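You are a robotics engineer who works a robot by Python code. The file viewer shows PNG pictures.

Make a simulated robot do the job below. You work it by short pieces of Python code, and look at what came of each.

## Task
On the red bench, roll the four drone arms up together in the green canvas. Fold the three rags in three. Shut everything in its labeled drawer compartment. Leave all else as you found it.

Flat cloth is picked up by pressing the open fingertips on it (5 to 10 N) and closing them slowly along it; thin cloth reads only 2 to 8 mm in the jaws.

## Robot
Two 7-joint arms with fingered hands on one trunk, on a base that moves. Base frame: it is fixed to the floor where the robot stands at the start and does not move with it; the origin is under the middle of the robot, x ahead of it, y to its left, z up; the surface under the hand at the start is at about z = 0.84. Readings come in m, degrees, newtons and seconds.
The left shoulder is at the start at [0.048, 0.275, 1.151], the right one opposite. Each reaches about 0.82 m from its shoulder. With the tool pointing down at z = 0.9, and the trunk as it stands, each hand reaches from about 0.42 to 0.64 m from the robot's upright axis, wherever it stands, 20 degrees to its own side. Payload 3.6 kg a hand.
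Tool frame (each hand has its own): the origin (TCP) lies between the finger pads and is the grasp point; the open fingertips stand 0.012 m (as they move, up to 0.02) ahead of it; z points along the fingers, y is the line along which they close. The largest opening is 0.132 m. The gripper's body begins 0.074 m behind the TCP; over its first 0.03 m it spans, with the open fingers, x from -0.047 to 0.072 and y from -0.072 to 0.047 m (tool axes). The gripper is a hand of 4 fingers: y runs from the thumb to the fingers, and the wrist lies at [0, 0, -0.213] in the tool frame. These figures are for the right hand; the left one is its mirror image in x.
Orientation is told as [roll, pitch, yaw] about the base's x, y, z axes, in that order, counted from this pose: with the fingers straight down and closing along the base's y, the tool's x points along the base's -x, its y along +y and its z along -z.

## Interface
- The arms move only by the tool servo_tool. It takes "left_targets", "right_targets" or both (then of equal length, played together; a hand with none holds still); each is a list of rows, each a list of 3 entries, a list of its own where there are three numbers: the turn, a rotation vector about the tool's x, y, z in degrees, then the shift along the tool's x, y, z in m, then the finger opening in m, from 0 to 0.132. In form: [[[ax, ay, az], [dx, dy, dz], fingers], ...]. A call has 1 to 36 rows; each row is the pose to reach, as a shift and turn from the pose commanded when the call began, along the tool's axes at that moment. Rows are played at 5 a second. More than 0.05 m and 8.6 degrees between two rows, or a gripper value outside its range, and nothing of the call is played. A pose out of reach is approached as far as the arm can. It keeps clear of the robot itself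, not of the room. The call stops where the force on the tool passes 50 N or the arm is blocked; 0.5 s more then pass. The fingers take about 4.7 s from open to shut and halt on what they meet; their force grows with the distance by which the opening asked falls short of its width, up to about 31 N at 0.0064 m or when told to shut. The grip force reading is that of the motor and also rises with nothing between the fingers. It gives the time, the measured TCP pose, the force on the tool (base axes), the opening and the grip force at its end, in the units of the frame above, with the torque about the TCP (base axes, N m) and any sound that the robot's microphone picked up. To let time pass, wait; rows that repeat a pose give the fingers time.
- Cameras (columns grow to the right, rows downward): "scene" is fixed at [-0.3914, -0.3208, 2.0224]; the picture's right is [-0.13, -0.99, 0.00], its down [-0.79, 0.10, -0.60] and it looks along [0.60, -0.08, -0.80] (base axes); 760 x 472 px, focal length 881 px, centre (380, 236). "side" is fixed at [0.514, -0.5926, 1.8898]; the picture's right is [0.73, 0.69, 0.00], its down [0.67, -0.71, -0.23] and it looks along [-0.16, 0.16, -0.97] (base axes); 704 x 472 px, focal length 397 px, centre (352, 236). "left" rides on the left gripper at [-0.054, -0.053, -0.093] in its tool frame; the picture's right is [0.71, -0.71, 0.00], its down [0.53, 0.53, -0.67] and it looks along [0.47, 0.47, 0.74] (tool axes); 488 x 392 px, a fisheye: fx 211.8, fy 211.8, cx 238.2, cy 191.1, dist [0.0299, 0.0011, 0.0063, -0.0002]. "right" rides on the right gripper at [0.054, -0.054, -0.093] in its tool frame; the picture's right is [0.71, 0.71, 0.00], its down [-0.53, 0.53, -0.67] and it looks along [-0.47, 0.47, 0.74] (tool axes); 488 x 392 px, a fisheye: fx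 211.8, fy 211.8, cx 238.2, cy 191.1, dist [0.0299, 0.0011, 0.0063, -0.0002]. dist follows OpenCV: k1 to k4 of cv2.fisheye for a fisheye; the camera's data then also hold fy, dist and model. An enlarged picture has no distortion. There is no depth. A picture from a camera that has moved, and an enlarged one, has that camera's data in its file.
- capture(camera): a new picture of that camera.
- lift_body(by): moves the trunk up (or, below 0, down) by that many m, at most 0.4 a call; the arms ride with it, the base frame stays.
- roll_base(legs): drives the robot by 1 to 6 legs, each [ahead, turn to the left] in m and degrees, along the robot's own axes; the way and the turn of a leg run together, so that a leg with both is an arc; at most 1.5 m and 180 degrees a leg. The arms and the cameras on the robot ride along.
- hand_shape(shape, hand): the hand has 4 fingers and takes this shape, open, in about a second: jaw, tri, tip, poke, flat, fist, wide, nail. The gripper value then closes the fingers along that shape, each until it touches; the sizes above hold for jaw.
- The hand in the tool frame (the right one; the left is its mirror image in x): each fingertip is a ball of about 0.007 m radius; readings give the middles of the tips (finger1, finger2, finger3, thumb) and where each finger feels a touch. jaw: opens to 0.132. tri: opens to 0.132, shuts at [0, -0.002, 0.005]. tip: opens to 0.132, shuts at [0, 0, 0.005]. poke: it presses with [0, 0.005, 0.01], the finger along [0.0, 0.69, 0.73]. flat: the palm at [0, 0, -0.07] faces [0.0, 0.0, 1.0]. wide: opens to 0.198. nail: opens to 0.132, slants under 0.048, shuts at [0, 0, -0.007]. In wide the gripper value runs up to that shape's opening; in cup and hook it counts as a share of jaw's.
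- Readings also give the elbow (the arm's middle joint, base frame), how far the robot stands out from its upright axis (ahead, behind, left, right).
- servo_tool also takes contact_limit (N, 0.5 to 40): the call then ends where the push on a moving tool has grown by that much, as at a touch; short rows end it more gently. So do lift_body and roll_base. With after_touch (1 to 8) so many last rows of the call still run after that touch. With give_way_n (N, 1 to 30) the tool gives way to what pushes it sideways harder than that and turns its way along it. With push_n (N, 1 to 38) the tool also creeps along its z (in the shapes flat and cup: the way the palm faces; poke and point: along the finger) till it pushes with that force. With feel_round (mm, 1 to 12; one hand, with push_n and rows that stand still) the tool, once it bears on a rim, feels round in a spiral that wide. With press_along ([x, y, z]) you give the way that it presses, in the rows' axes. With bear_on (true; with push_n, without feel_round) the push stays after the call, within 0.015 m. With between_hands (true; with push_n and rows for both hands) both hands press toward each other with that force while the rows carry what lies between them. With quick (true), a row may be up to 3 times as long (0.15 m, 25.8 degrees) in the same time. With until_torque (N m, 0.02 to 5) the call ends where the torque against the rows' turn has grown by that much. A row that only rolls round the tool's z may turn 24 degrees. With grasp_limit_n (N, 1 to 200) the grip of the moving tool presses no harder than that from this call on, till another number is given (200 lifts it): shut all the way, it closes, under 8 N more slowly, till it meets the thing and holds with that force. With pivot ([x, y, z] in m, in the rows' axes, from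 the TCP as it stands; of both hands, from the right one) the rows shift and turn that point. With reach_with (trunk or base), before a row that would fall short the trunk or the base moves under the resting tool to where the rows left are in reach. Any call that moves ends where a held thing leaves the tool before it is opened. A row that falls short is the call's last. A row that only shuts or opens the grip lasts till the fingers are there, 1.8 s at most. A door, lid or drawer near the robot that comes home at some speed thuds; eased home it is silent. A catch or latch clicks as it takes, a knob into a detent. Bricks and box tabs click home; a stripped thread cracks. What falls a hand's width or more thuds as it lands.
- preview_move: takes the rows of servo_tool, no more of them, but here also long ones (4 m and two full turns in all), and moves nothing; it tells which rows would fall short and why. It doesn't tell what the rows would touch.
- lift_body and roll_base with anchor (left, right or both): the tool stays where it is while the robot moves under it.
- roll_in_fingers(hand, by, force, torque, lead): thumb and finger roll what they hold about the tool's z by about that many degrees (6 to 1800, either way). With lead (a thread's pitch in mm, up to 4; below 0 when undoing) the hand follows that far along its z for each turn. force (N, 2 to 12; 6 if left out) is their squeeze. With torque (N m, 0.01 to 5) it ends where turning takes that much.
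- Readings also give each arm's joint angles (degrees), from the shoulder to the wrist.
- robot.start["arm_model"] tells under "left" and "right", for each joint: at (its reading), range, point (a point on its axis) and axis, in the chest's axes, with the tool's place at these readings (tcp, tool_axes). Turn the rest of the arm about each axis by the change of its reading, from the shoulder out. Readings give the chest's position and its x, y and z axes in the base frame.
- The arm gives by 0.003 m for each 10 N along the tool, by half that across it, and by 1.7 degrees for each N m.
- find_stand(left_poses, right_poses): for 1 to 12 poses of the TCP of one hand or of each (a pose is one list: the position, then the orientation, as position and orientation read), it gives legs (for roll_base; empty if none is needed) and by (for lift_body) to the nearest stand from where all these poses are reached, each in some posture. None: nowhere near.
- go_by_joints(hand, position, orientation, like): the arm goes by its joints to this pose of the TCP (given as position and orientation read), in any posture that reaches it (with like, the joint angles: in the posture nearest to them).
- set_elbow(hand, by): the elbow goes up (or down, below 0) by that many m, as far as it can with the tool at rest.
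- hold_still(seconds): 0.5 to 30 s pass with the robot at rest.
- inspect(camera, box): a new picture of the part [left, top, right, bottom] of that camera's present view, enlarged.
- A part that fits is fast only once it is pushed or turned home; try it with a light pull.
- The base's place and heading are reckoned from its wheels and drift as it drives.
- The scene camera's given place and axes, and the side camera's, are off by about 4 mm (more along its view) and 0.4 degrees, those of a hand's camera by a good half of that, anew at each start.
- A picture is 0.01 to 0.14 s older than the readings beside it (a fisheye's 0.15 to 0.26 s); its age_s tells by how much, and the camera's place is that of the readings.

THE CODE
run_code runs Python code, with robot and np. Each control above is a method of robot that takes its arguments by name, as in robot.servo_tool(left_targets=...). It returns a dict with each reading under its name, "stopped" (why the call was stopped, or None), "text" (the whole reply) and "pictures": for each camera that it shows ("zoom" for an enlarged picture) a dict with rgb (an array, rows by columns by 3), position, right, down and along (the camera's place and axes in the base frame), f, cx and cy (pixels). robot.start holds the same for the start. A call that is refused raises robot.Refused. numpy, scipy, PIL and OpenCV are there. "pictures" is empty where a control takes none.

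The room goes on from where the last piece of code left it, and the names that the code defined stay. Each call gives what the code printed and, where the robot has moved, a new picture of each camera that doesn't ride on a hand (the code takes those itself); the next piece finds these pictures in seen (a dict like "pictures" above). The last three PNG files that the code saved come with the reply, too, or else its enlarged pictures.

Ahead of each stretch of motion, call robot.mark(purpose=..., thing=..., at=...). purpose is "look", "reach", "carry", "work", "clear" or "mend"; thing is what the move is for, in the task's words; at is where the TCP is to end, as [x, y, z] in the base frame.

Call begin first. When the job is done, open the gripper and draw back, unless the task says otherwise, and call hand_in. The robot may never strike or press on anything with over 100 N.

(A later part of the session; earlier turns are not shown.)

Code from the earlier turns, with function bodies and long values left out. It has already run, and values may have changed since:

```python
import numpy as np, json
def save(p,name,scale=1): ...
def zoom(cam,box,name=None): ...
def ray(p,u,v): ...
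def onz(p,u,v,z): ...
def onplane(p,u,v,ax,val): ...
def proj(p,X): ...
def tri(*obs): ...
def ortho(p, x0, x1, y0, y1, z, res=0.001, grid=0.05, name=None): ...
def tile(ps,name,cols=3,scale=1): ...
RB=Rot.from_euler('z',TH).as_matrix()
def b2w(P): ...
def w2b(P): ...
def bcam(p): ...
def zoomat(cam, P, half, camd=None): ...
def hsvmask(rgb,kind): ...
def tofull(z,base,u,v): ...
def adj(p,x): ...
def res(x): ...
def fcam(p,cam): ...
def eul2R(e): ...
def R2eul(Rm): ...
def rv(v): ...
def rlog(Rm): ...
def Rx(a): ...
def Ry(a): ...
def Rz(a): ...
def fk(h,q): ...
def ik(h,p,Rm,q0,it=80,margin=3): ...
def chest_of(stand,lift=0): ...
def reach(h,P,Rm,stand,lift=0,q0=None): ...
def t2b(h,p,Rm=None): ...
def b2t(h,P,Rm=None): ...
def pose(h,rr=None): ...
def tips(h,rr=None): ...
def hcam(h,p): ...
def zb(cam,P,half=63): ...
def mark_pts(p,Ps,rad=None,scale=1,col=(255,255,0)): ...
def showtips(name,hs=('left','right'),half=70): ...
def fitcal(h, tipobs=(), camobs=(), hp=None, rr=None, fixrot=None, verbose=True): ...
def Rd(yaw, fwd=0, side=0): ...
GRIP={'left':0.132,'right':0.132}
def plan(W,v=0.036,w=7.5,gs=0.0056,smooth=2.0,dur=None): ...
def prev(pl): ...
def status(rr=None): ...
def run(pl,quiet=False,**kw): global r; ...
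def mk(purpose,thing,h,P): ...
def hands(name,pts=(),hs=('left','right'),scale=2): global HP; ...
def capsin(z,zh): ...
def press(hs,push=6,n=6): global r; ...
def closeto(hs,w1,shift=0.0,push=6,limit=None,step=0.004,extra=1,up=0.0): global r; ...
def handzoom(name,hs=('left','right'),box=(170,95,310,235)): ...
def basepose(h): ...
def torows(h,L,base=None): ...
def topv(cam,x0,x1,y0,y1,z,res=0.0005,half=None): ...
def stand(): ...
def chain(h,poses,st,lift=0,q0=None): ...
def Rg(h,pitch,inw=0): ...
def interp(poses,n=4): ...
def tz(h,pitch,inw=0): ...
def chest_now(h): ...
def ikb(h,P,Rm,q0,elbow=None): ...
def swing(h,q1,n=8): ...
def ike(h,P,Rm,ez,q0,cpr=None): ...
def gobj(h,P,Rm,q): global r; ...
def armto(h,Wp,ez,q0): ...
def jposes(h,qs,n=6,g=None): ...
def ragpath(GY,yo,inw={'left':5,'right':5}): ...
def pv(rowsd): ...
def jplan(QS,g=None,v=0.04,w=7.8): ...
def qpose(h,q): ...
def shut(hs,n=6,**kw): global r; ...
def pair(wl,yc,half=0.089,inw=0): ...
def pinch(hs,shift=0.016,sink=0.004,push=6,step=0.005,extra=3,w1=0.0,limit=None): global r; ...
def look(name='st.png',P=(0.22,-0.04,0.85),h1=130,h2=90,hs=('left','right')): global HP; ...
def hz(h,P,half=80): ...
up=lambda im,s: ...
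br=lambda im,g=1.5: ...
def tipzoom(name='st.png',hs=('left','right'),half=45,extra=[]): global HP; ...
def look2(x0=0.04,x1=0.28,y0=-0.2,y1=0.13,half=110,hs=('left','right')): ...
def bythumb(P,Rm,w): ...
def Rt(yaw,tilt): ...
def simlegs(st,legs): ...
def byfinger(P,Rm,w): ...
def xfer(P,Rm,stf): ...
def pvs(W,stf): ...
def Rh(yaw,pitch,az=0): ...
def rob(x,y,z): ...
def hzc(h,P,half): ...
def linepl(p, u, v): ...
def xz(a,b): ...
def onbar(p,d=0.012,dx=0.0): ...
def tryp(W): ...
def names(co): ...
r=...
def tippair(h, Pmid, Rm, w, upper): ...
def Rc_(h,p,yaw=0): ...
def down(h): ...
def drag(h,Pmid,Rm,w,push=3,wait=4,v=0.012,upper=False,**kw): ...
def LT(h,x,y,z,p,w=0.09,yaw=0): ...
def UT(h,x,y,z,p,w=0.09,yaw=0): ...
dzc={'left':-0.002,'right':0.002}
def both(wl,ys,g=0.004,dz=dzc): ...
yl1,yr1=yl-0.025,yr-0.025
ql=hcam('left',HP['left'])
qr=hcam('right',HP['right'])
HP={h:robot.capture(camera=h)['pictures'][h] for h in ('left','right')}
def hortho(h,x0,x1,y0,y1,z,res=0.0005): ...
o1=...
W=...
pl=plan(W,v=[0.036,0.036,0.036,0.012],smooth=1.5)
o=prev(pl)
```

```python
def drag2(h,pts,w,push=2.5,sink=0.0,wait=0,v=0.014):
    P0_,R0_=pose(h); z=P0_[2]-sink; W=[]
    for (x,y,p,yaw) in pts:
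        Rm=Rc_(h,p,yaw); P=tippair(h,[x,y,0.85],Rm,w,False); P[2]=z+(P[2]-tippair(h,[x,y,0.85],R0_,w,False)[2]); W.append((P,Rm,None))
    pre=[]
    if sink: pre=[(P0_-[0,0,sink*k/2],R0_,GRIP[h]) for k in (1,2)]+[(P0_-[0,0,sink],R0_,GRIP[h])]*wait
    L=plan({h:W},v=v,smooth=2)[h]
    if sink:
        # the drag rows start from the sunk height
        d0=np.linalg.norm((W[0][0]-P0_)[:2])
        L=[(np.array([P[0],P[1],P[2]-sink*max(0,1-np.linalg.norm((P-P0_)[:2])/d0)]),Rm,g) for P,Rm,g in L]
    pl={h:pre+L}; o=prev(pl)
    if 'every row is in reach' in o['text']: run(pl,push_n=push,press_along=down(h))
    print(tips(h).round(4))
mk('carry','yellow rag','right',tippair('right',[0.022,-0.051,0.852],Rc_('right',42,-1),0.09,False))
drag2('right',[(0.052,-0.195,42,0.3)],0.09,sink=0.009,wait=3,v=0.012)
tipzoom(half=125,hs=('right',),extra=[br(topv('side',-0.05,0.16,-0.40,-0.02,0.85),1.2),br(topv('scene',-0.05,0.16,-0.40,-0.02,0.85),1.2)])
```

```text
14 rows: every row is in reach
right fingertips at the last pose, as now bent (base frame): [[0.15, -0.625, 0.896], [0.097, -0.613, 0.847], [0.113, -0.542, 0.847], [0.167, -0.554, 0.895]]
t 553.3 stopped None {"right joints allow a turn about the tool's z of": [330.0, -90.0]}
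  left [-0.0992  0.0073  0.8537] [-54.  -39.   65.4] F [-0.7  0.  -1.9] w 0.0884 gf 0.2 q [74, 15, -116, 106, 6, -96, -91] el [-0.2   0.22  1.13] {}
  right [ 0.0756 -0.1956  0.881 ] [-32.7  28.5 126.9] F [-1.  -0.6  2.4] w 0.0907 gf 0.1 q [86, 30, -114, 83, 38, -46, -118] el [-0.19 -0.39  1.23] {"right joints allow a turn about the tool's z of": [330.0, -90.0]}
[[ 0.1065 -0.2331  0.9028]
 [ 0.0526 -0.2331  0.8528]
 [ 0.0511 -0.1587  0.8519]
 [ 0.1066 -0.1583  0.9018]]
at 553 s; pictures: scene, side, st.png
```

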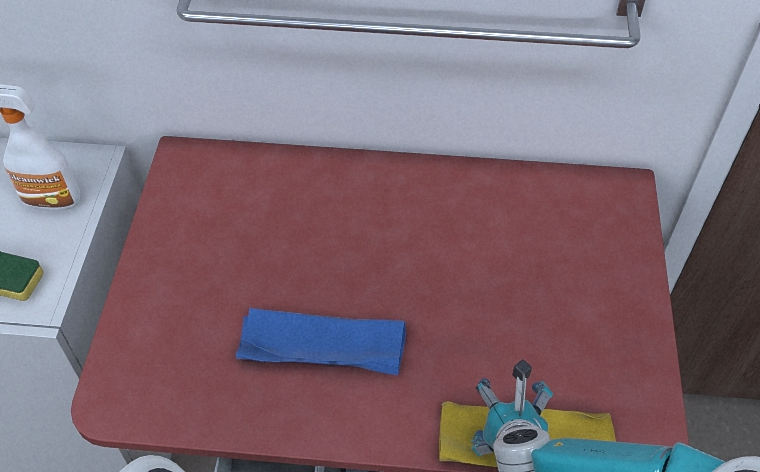

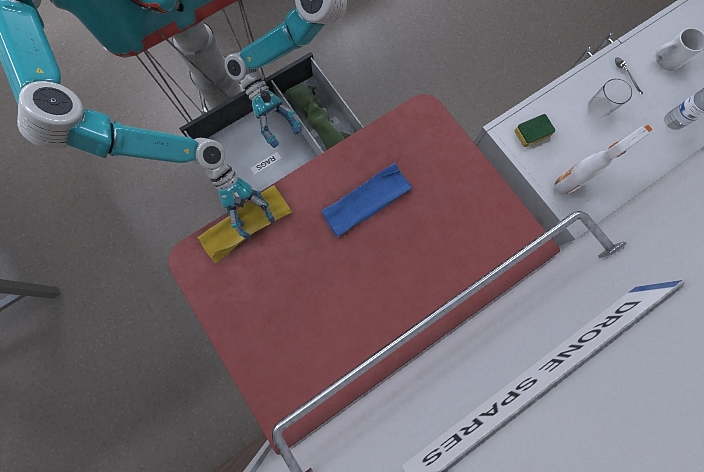

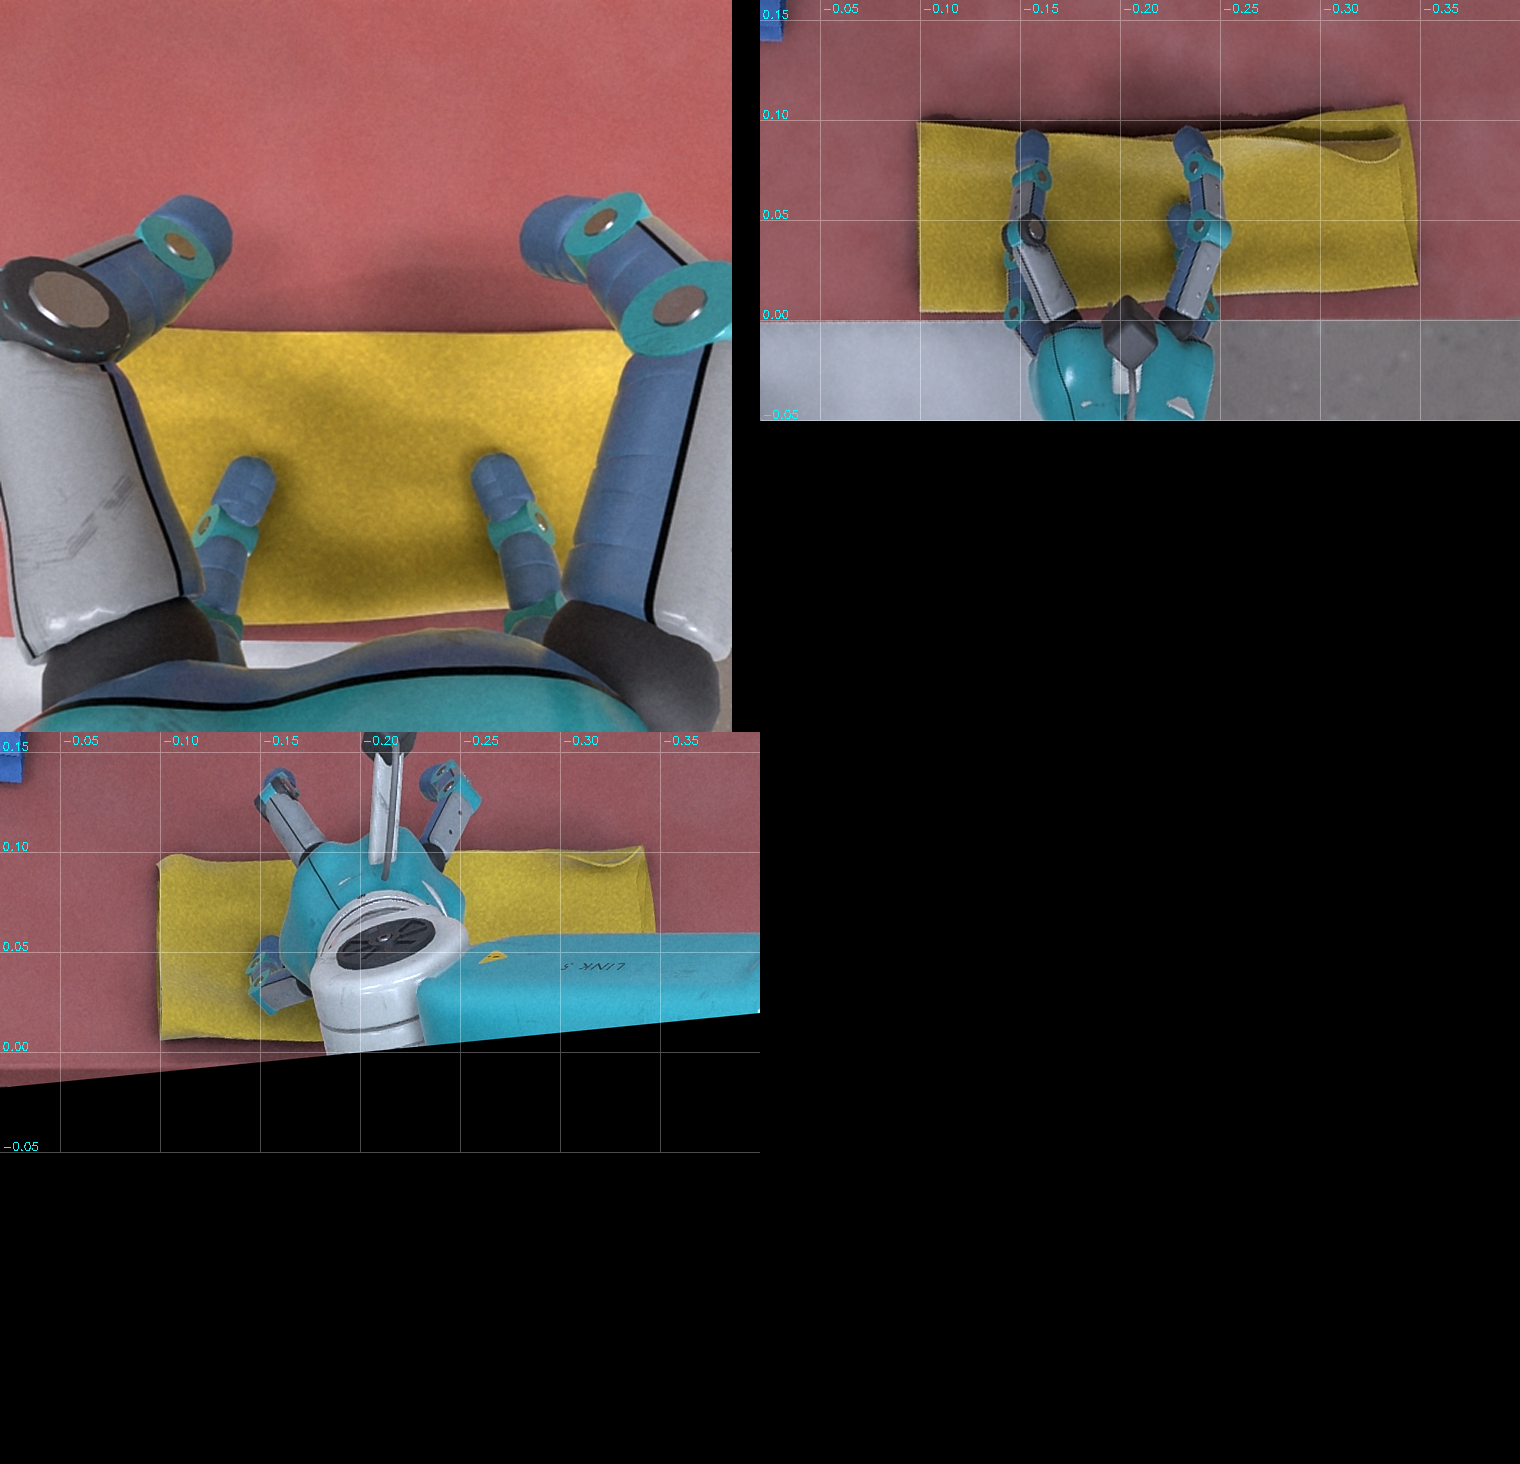

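```python
drag2('right',[(0.044,-0.10,42,-1.5),(0.024,-0.051,42,-2.6)],0.09,v=0.016)
tipzoom(half=125,extra=[br(topv('side',-0.07,0.18,-0.24,0.12,0.85),1.2),br(topv('scene',-0.07,0.18,-0.24,0.12,0.85),1.2)])
```

```text
12 rows: every row is in reach
right fingertips at the last pose, as now bent (base frame): [[0.153, -0.48, 0.893], [0.101, -0.465, 0.844], [0.12, -0.394, 0.844], [0.173, -0.41, 0.893]]
t 556.2 stopped None {"right joints allow a turn about the tool's z of": [280.0, -60.0]}
  left [-0.0991  0.0072  0.8537] [-54.  -39.   65.4] F [-0.8  0.2 -1.9] w 0.0884 gf 0.0 q [74, 15, -116, 106, 6, -96, -91] el [-0.2   0.22  1.13] {}
  right [ 0.0463 -0.0516  0.8814] [-32.4  28.  124.4] F [-1.  -0.6  2.4] w 0.0903 gf 0.1 q [87, 9, -108, 69, 47, -57, -118] el [-0.19 -0.27  1.2 ] {"right joints allow a turn about the tool's z of": [280.0, -60.0]}
[[ 0.0756 -0.0905  0.9027]
 [ 0.0213 -0.0866  0.8534]
 [ 0.0246 -0.0136  0.8533]
 [ 0.0791 -0.0159  0.902 ]]
at 556 s; pictures: scene, side, st.png
```

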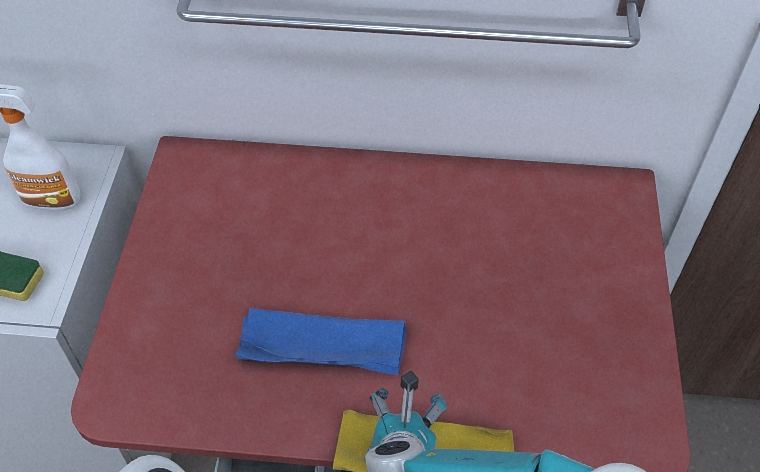

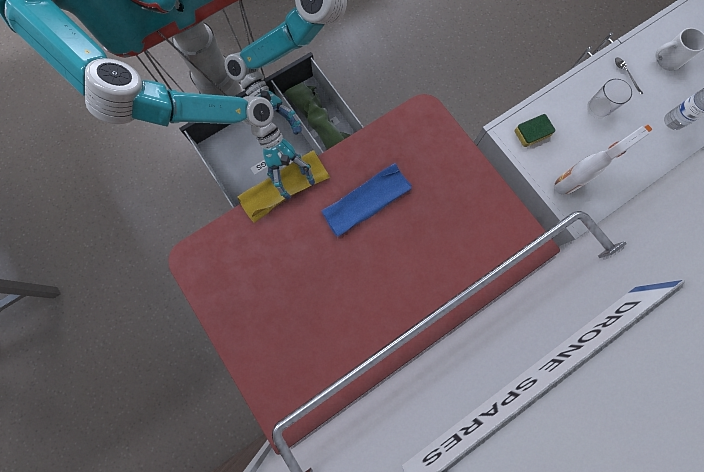

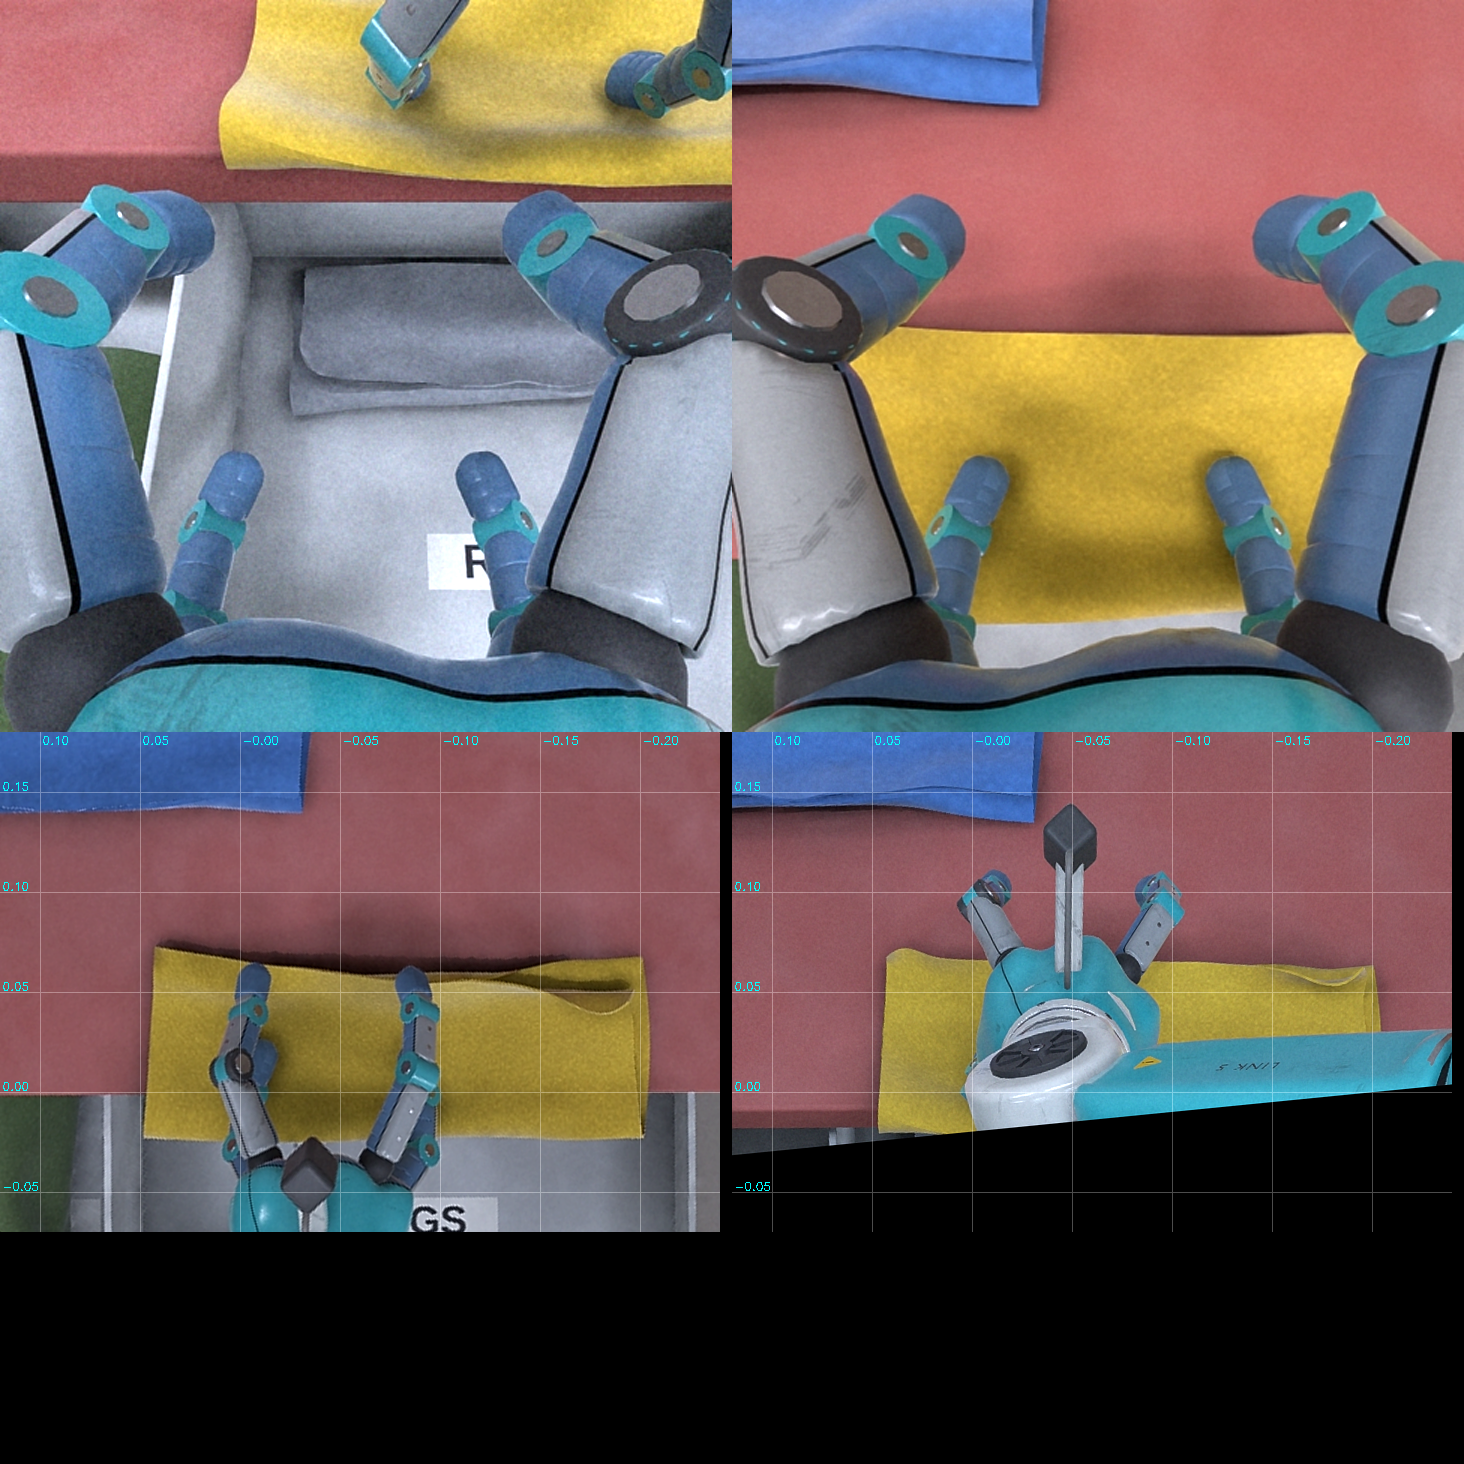

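```python
yl,yr=-0.003,-0.153
W={'right':[LT('right',0.023,-0.051,0.872,43,yaw=-2),LT('right',-0.005,-0.085,0.880,49),LT('right',-0.046,-0.128,0.866,58),LT('right',-0.053,yr,0.818,68),UT('right',-0.006,yr,0.877,70),UT('right',0.020,yr,0.868,70)],
   'left':[LT('left',-0.109,0.008,0.818,63),LT('left',-0.105,0.007,0.817,64),LT('left',-0.088,0.003,0.814,66),LT('left',-0.058,-0.002,0.81,69),UT('left',-0.006,yl,0.874,70),UT('left',0.020,yl,0.865,70)]}
pl=plan(W,v=[0.012,0.03,0.03,0.03,0.02,0.014],smooth=1.3); o=prev(pl)
if 'every row is in reach' in o['text']:
    mk('reach','yellow rag','right',W['right'][-1][0]); run(pl)
    print(tips('left').round(4),tips('right').round(4))
    look2(-0.07,0.18,-0.24,0.12,125)
```

```text
12 rows: every row is in reach
left fingertips at the last pose, as now bent (base frame): [[0.129, -0.35, 0.867], [0.105, -0.344, 0.799], [0.088, -0.414, 0.799], [0.112, -0.421, 0.867]]
right fingertips at the last pose, as now bent (base frame): [[0.075, -0.565, 0.86], [0.05, -0.559, 0.791], [0.067, -0.487, 0.791], [0.093, -0.493, 0.859]]
t 559.1 stopped None {"left joints allow a turn about the tool's z of": [90.0, -320.0], "right joints allow a turn about the tool's z of": [340.0, -110.0]}
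  left [ 0.0023 -0.0022  0.8328] [-62.7 -41.8  71.5] F [-1.2  0.1 -2.4] w 0.0884 gf 0.0 q [73, 11, -117, 81, 2, -81, -92] el [-0.2   0.2   1.11] {"left joints allow a turn about the tool's z of": [90.0, -320.0]}
  right [ 0.0016 -0.1531  0.8342] [-62.7  41.7 109. ] F [-0.8  0.5 -0.8] w 0.0914 gf 0.0 q [76, 15, -126, 86, 1, -80, -83] el [-0.2  -0.33  1.14] {"right joints allow a turn about the tool's z of": [340.0, -110.0]}
[[ 0.0197  0.034   0.8649]
 [-0.0059  0.0337  0.7977]
 [-0.0049 -0.0387  0.7969]
 [ 0.0199 -0.0388  0.8648]] [[ 0.0187 -0.1908  0.8677]
 [-0.0056 -0.1901  0.7974]
 [-0.0058 -0.1163  0.7977]
 [ 0.0195 -0.116   0.8671]]
at 559 s; pictures: scene, side, st.png
```

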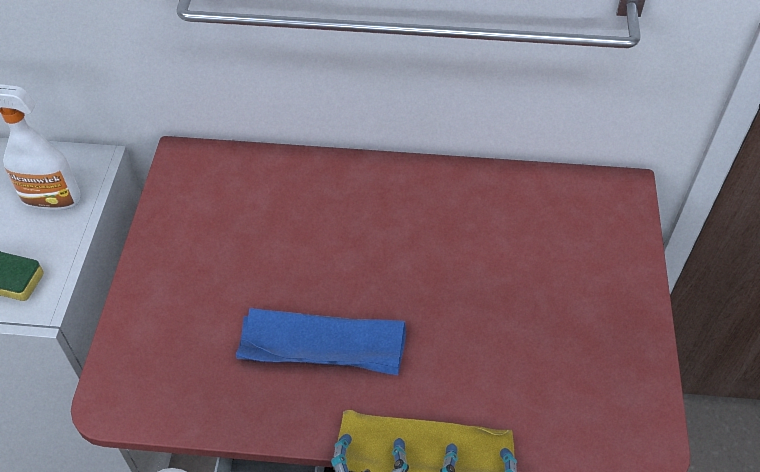

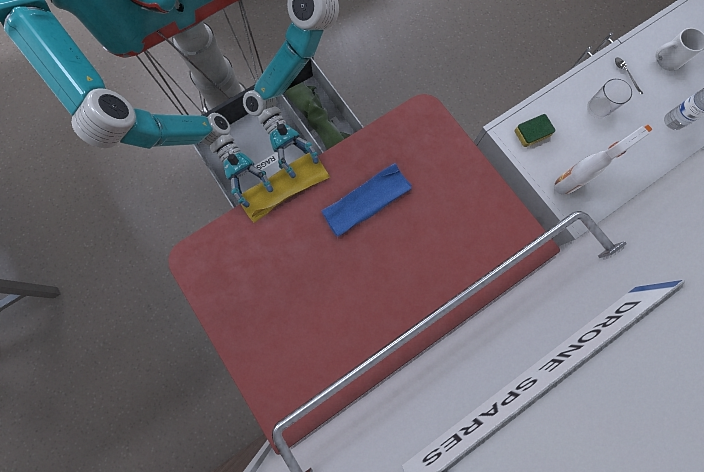

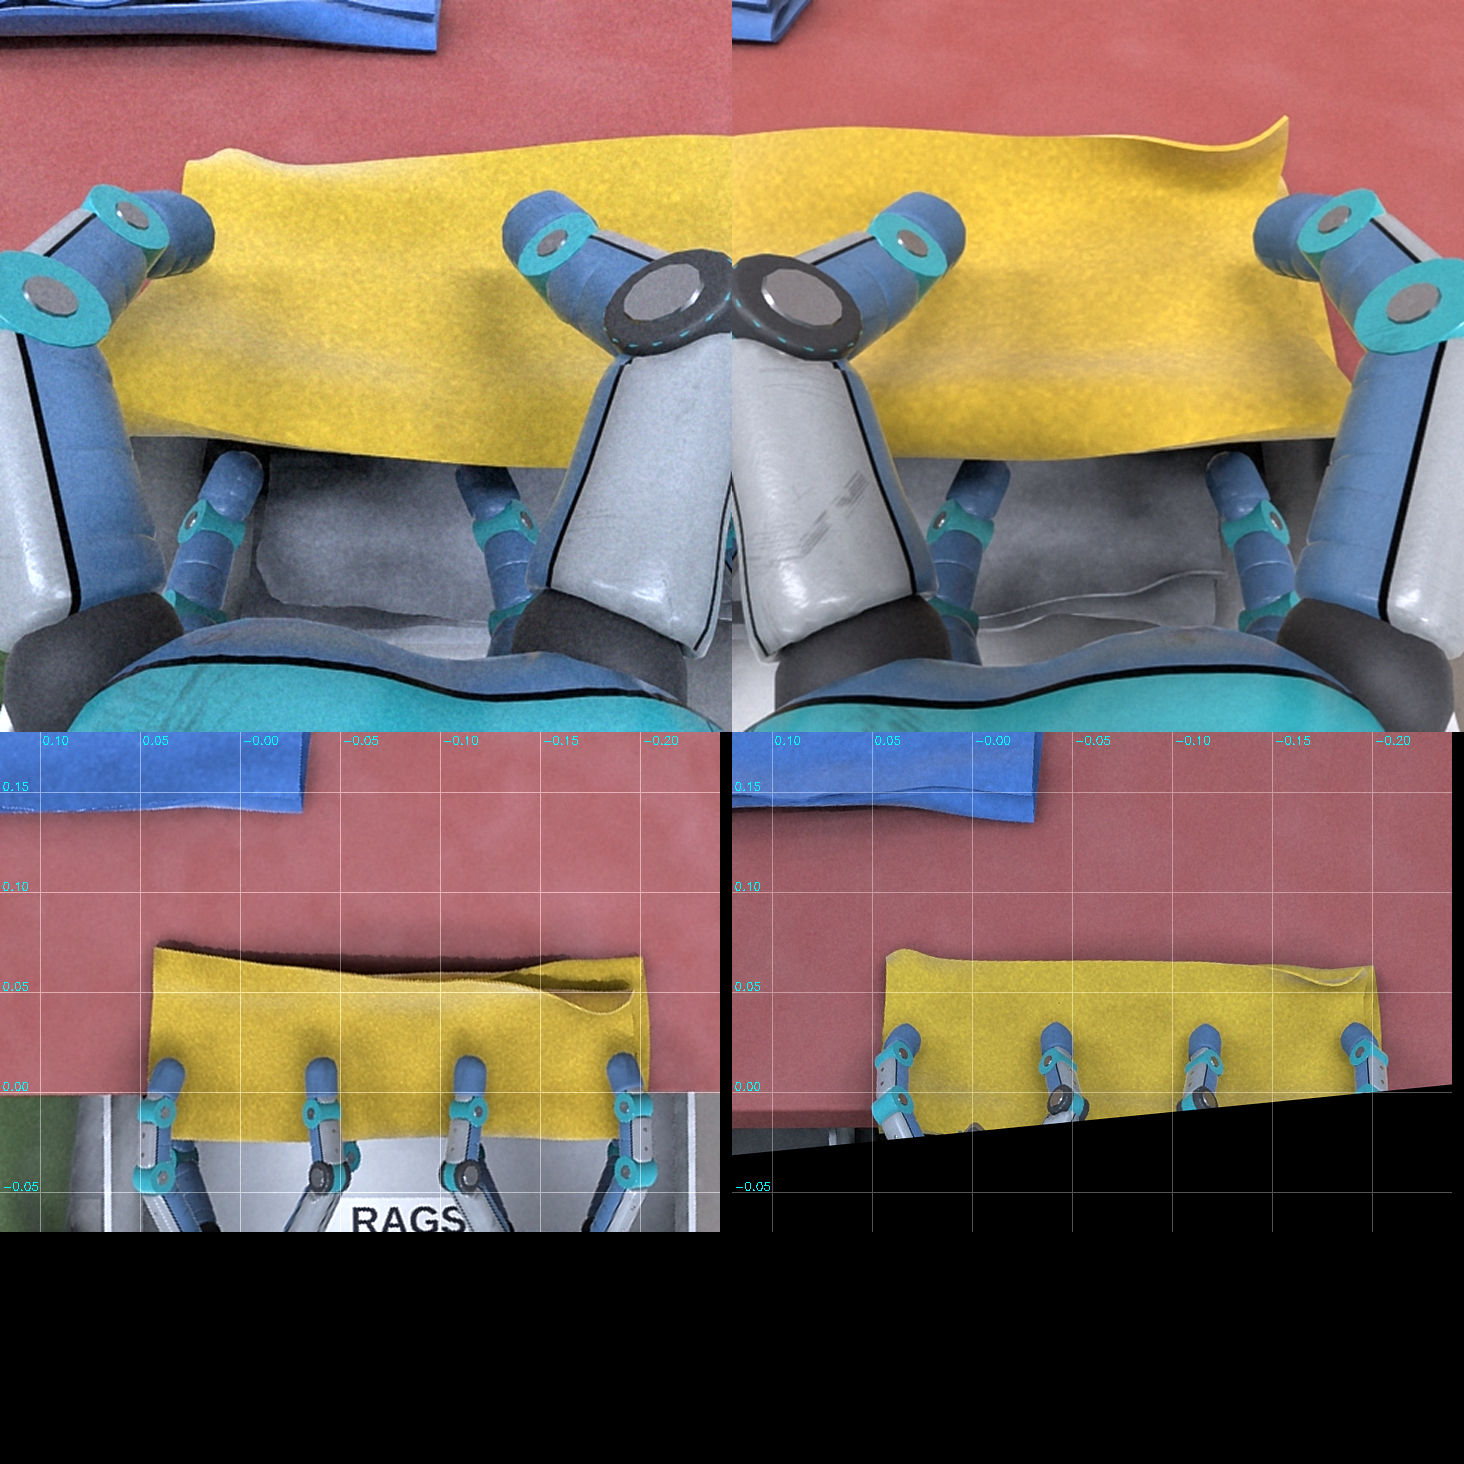

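```python
F0={h:np.array(r[h+'_wrist_force'])@RB for h in ('left','right')}
def edge_drag(dx,zl=0.8492,zr=0.8525):
    W={}
    for h,zt in (('left',zl),('right',zr)):
        T_=tips(h); zu=np.sort(T_[:,2])[2:].mean(); P=pose(h)[0]
        W[h]=[(P+[0,0,zt-zu],None,None),(P+[-0.001,0,zt-zu],None,None),(P+[-dx,0,zt-zu],None,None)]
    pl=plan(W,v=[0.005,0.001,0.006],smooth=1); run(pl,contact_limit=12)
    print(tips('left').round(4),tips('right').round(4),{h:(np.array(r[h+'_wrist_force'])@RB-F0[h]).round(1) for h in F0})
mk('work','yellow rag','right',pose('right')[0]+[-0.017,0,-0.015])
edge_drag(0.017)
look2(-0.07,0.18,-0.24,0.12,125)
```

```text
t 561.3 stopped None {"left joints allow a turn about the tool's z of": [90.0, -330.0], "right joints allow a turn about the tool's z of": [340.0, -110.0]}
  left [-0.0158 -0.0026  0.8173] [-62.7 -41.8  71.4] F [-1.  -0.2 -1.8] w 0.0888 gf 0.0 q [70, 10, -118, 81, 0, -83, -91] el [-0.21  0.2   1.1 ] {"left joints allow a turn about the tool's z of": [90.0, -330.0]}
  right [-0.0144 -0.153   0.8223] [-63.2  41.8 108.7] F [0.1 0.3 6.9] w 0.0799 gf 4.2 q [74, 14, -126, 86, 0, -83, -82] el [-0.2  -0.32  1.13] {"right joints allow a turn about the tool's z of": [340.0, -110.0]}
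  ! right off target by 0.0031
[[ 0.0012  0.0343  0.8507]
 [-0.024   0.0333  0.7822]
 [-0.023  -0.0391  0.7814]
 [ 0.0017 -0.0393  0.8493]] [[ 0.0021 -0.1865  0.8515]
 [-0.0194 -0.1819  0.7931]
 [-0.0186 -0.1238  0.7926]
 [ 0.0011 -0.1202  0.8524]] {'left': array([ 0.2, -0.4,  0.6]), 'right': array([ 1. , -0.2,  7.7])}
at 562 s; pictures: scene, side, st.png
```

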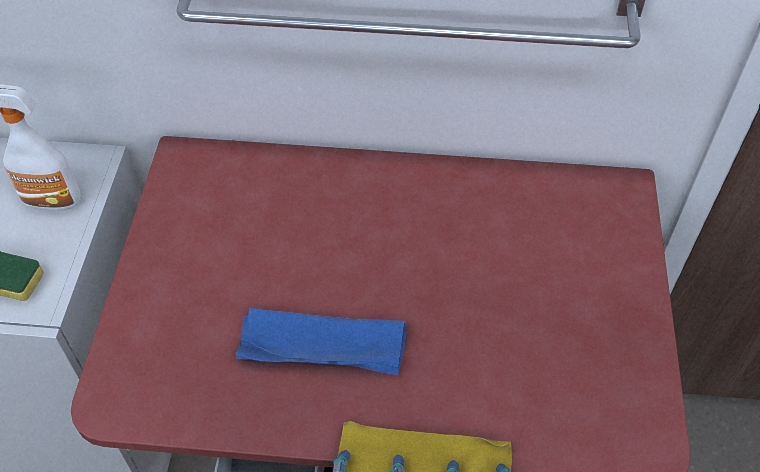

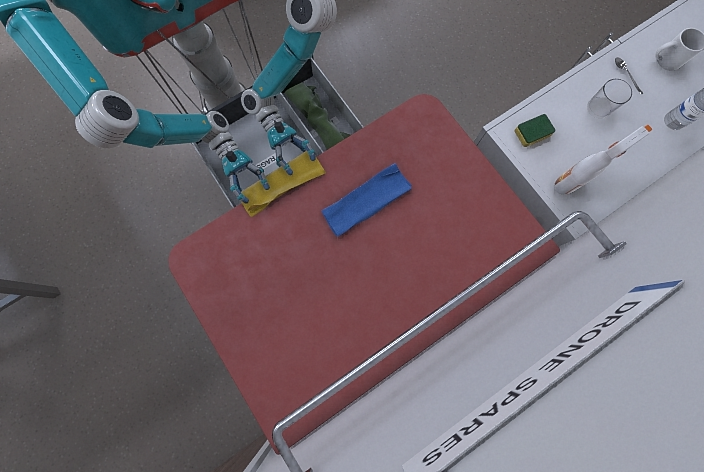

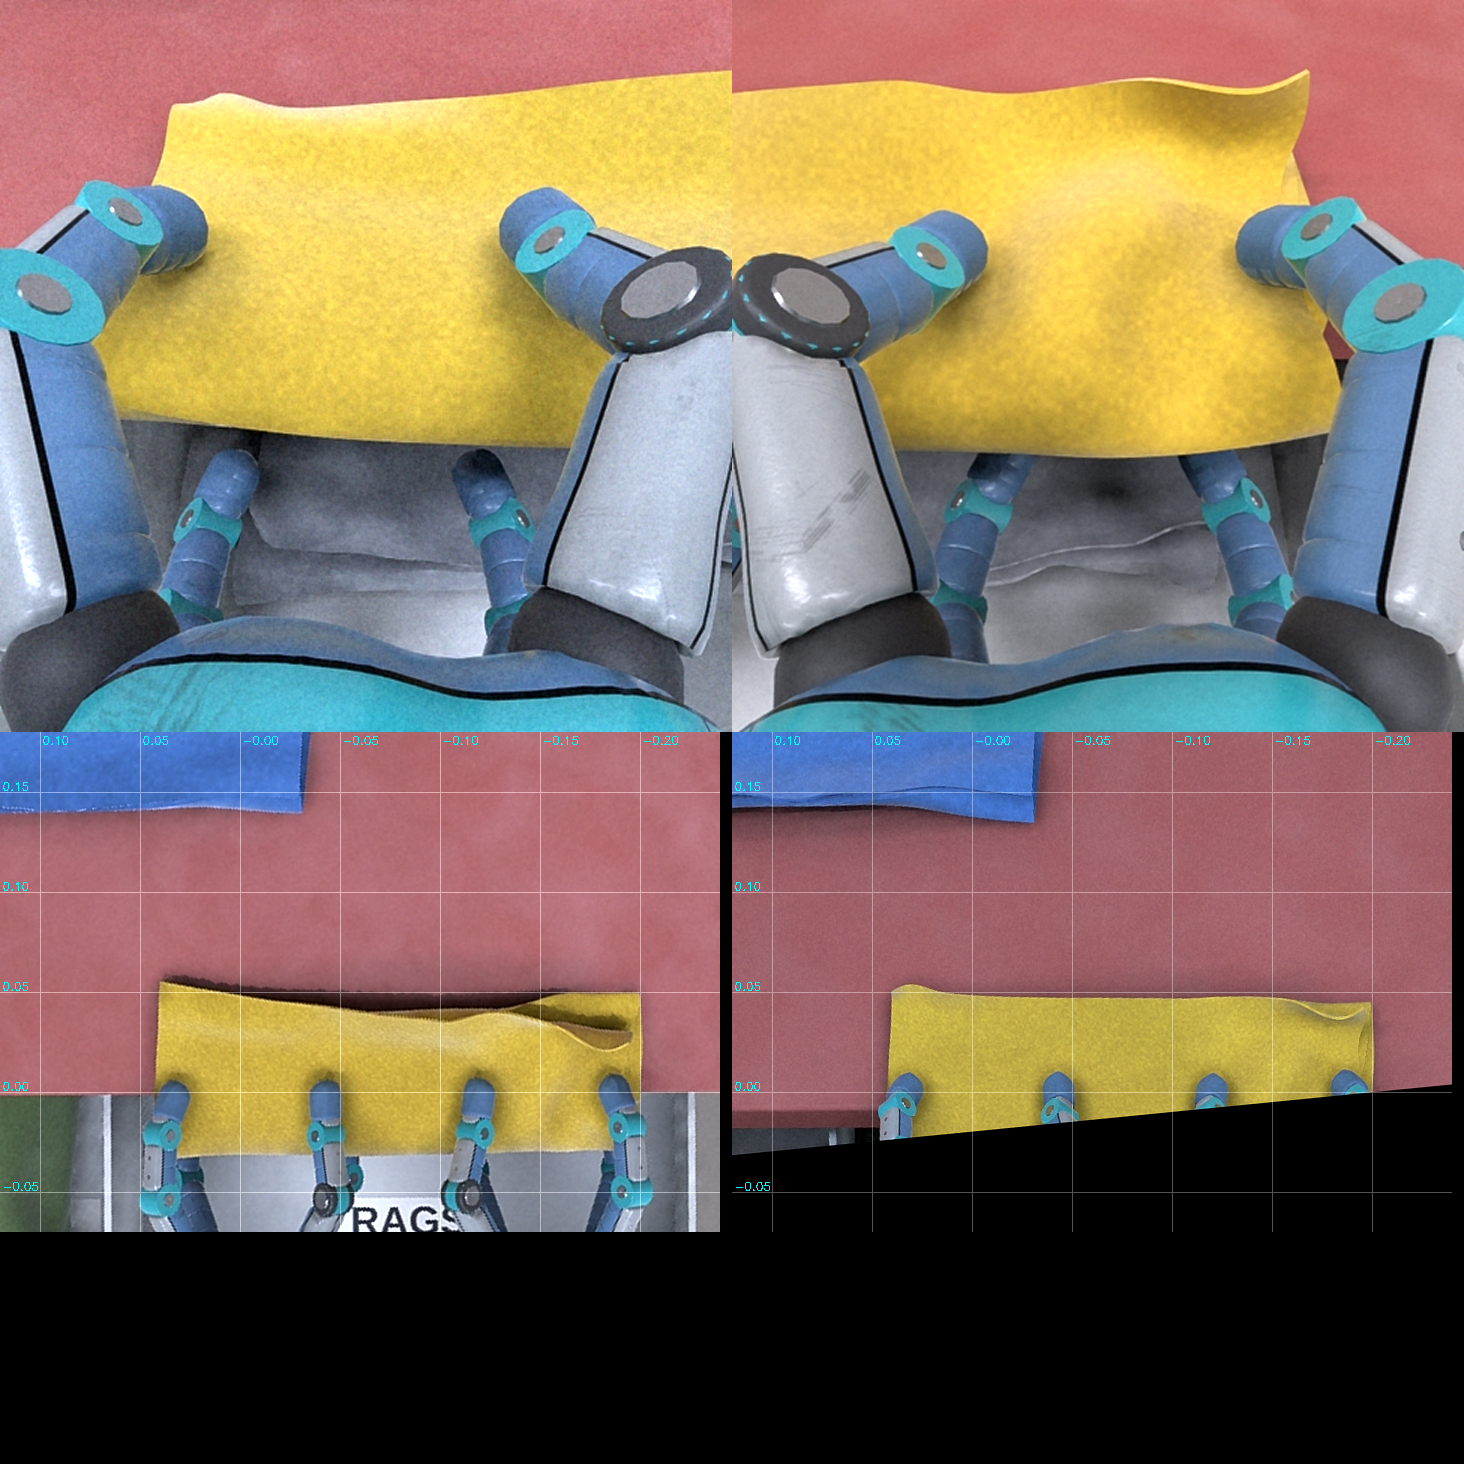

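```python
def edge_pinch():
    W={}
    for h,y in (('left',yl),('right',yr)):
        w0=min(0.088,r[h+'_grip_width']); GRIP[h]=w0
        W[h]=[LT(h,-0.019,y,0.803+dzc[h],70,w0),LT(h,-0.0165,y,0.829+dzc[h],70,min(w0,0.076)),LT(h,-0.015,y,0.833+dzc[h],70,0.05),LT(h,-0.015,y,0.834+dzc[h],70,0.016)]
    pl=plan(W,v=0.018,smooth=1); o=prev(pl)
    if 'every row is in reach' in o['text']:
        run(pl,grasp_limit_n=8); print(tips('left').round(4),tips('right').round(4))
mk('reach','yellow rag','right',[-0.017,yr,0.846])
edge_pinch()
look2(-0.07,0.18,-0.24,0.12,110)
```

```text
15 rows: every row is in reach
left fingertips at the last pose, as now bent (base frame): [[0.111, -0.345, 0.878], [0.087, -0.34, 0.81], [0.07, -0.41, 0.81], [0.094, -0.417, 0.878]]
right fingertips at the last pose, as now bent (base frame): [[0.056, -0.556, 0.867], [0.037, -0.545, 0.811], [0.049, -0.492, 0.81], [0.07, -0.493, 0.866]]
t 565.7 stopped None {"left joints allow a turn about the tool's z of": [90.0, -320.0], "right joints allow a turn about the tool's z of": [350.0, -110.0]}
  left [-0.0166 -0.0026  0.8437] [-62.7 -41.8  70.9] F [-1.4  0.2 -2.2] w 0.0155 gf 0.0 q [74, 13, -117, 87, 2, -85, -92] el [-0.2   0.21  1.12] {"left joints allow a turn about the tool's z of": [90.0, -320.0]}
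  right [-0.0175 -0.1532  0.8455] [-62.5  41.6 108.9] F [-1.   0.2  0. ] w 0.0174 gf 8.2 q [78, 16, -126, 92, 2, -85, -83] el [-0.19 -0.33  1.15] {"right joints allow a turn about the tool's z of": [350.0, -110.0]}
[[-0.0085  0.0072  0.8524]
 [-0.0151  0.0084  0.8319]
 [-0.0153 -0.0135  0.8318]
 [-0.0078 -0.0132  0.8519]] [[-0.0125 -0.1611  0.8521]
 [-0.0174 -0.1608  0.8386]
 [-0.0176 -0.1463  0.8384]
 [-0.0115 -0.1453  0.8516]]
at 567 s; pictures: scene, side, st.png
```

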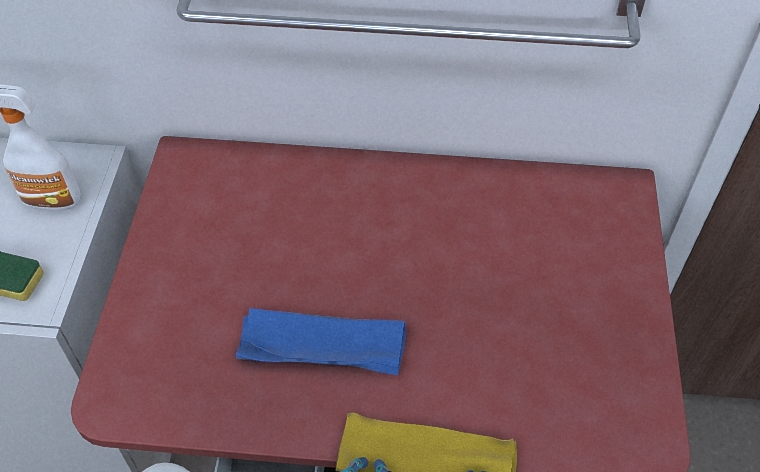

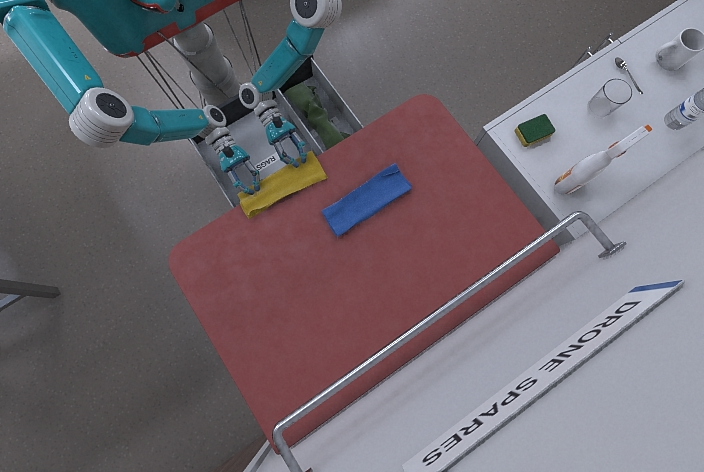

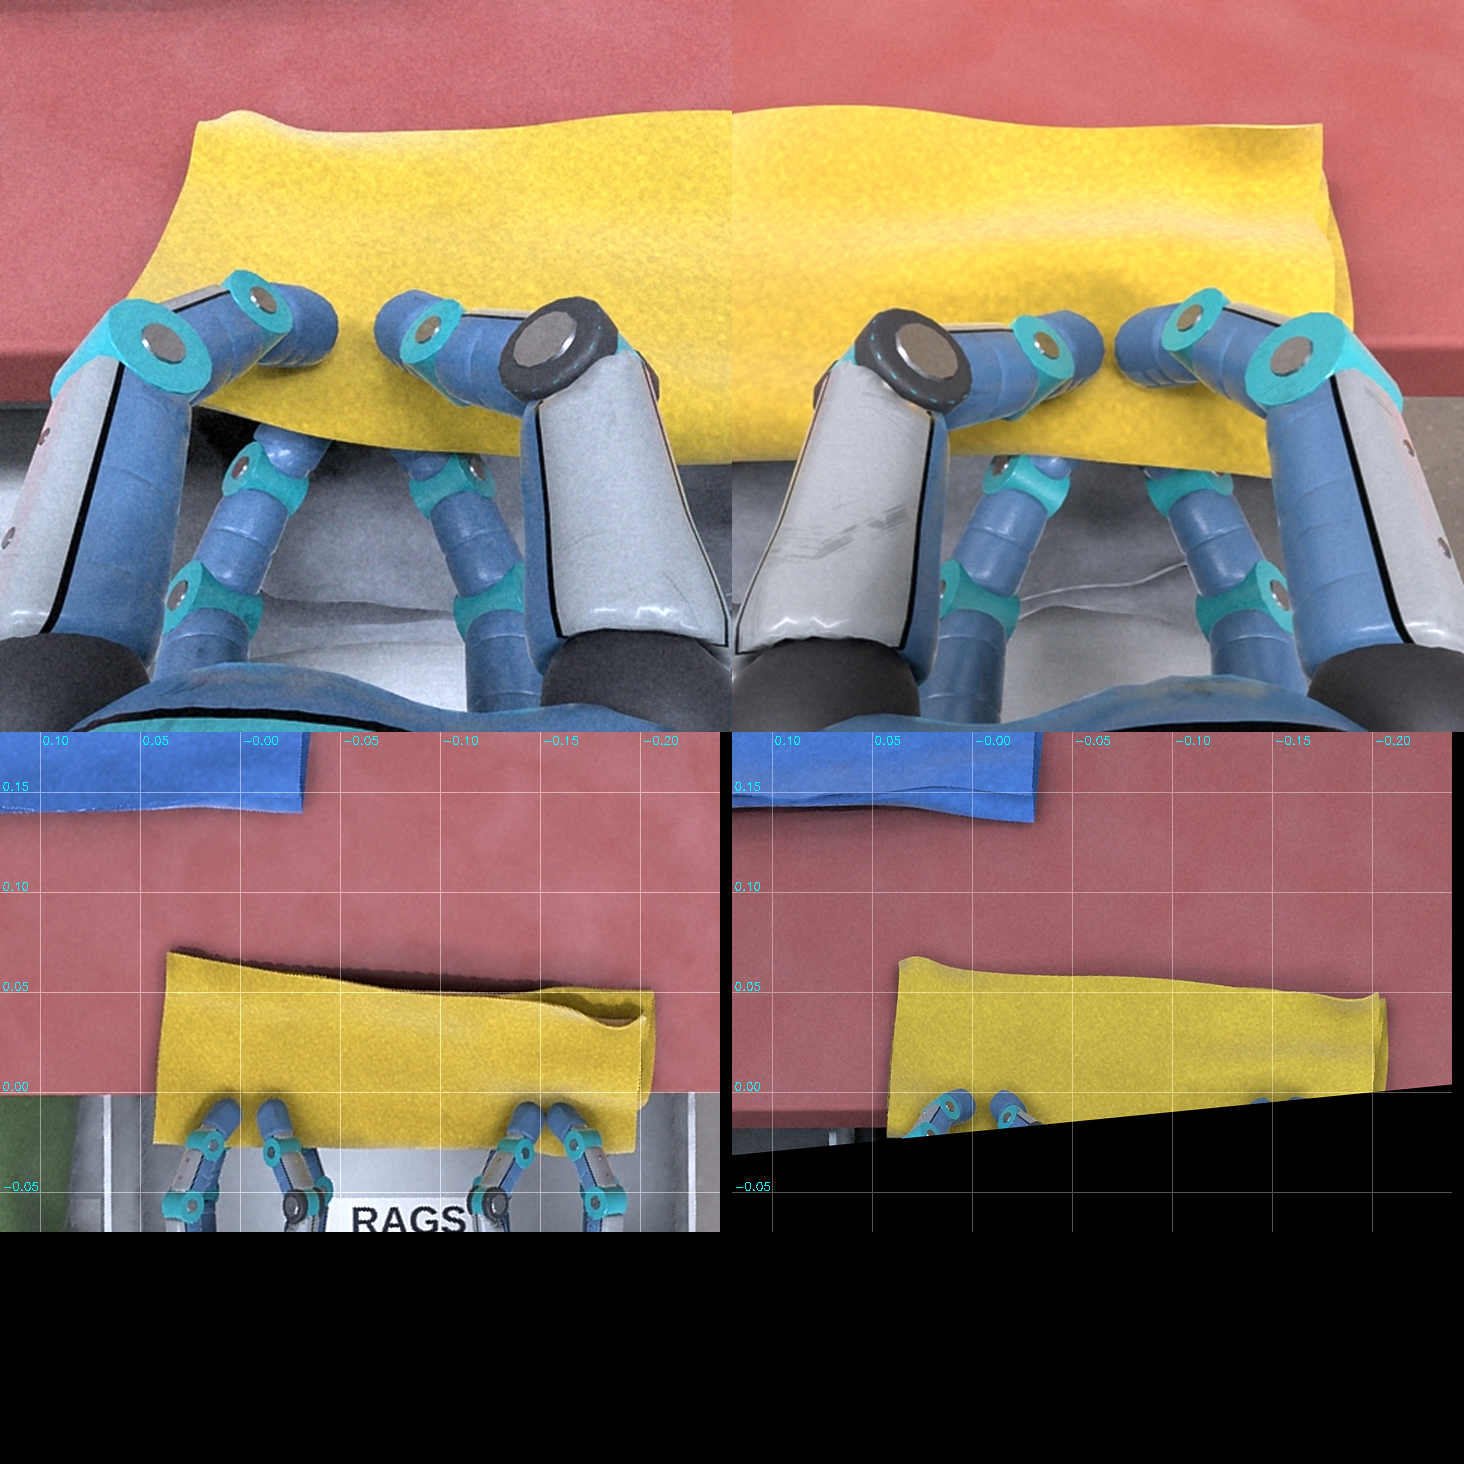

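```python
r=robot.servo_tool(left_targets=[[[0,0,0],[0,0,0],0.004]]*2,right_targets=[[[0,0,0],[0,0,0],0.004]]*2); GRIP['left']=GRIP['right']=0.004; status()
if r['left_grasp_force']>4 and r['right_grasp_force']>4:
    W=both([(-0.025,0,0.847,70,None),(-0.065,0,0.846,72,None),(-0.088,0,0.836,72,None),(-0.088,0,0.815,68,None)],(yl,yr))
    pl=plan(W,v=0.012,smooth=2); o=prev(pl)
    if 'every row is in reach' in o['text']:
        mk('carry','yellow rag','right',[-0.131,yr,0.74]); run(pl)
HP={h:robot.capture(camera=h)['pictures'][h] for h in ('left','right')}
tile([br(up(HP[h]['rgb'],1.6),1.5) for h in HP]+[br(topv('side',-0.2,0.08,-0.26,0.12,0.80),1.3)],'st.png',2)
```

```text
t 568.5 stopped None {"left joints allow a turn about the tool's z of": [90.0, -320.0], "right joints allow a turn about the tool's z of": [350.0, -110.0]}
  left [-0.0167 -0.0031  0.8448] [-62.9 -41.9  71. ] F [-1.2 -0.6  0.4] w 0.0052 gf 5.2 q [74, 13, -117, 87, 2, -86, -92] el [-0.2   0.21  1.12] {'left_mean force': [-1.34, -0.15, -0.3], "left joints allow a turn about the tool's z of": [90.0, -320.0]}
  right [-0.0177 -0.1529  0.8453] [-62.6  41.6 108.9] F [-2.   1.   0.8] w 0.0118 gf 7.7 q [78, 16, -126, 92, 2, -85, -83] el [-0.19 -0.33  1.15] {'right_mean force': [-1.03, 1.23, 0.28], "right joints allow a turn about the tool's z of": [350.0, -110.0]}
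10 rows: every row is in reach
left fingertips at the last pose, as now bent (base frame): [[0.026, -0.356, 0.818], [0.02, -0.355, 0.806], [0.017, -0.368, 0.805], [0.023, -0.369, 0.818]]
right fingertips at the last pose, as now bent (base frame): [[-0.017, -0.512, 0.815], [-0.022, -0.51, 0.803], [-0.018, -0.498, 0.802], [-0.013, -0.499, 0.815]]
t 570.9 stopped None {"left joints allow a turn about the tool's z of": [80.0, -330.0], "right joints allow a turn about the tool's z of": [340.0, -110.0]}
  left [-0.0876 -0.0029  0.8119] [-60.8 -40.7  69.9] F [-1.3 -0.3 -2.1] w 0.0052 gf 4.9 q [68, 10, -120, 92, 0, -95, -89] el [-0.21  0.2   1.09] {"left joints allow a turn about the tool's z of": [80.0, -330.0]}
  right [-0.0871 -0.1528  0.8166] [-60.2  41.3 110.6] F [-0.7  0.4 -0.5] w 0.0118 gf 7.7 q [72, 13, -128, 98, 0, -94, -82] el [-0.21 -0.32  1.12] {"right joints allow a turn about the tool's z of": [340.0, -110.0]}
at 572 s; pictures: scene, side, st.png
```

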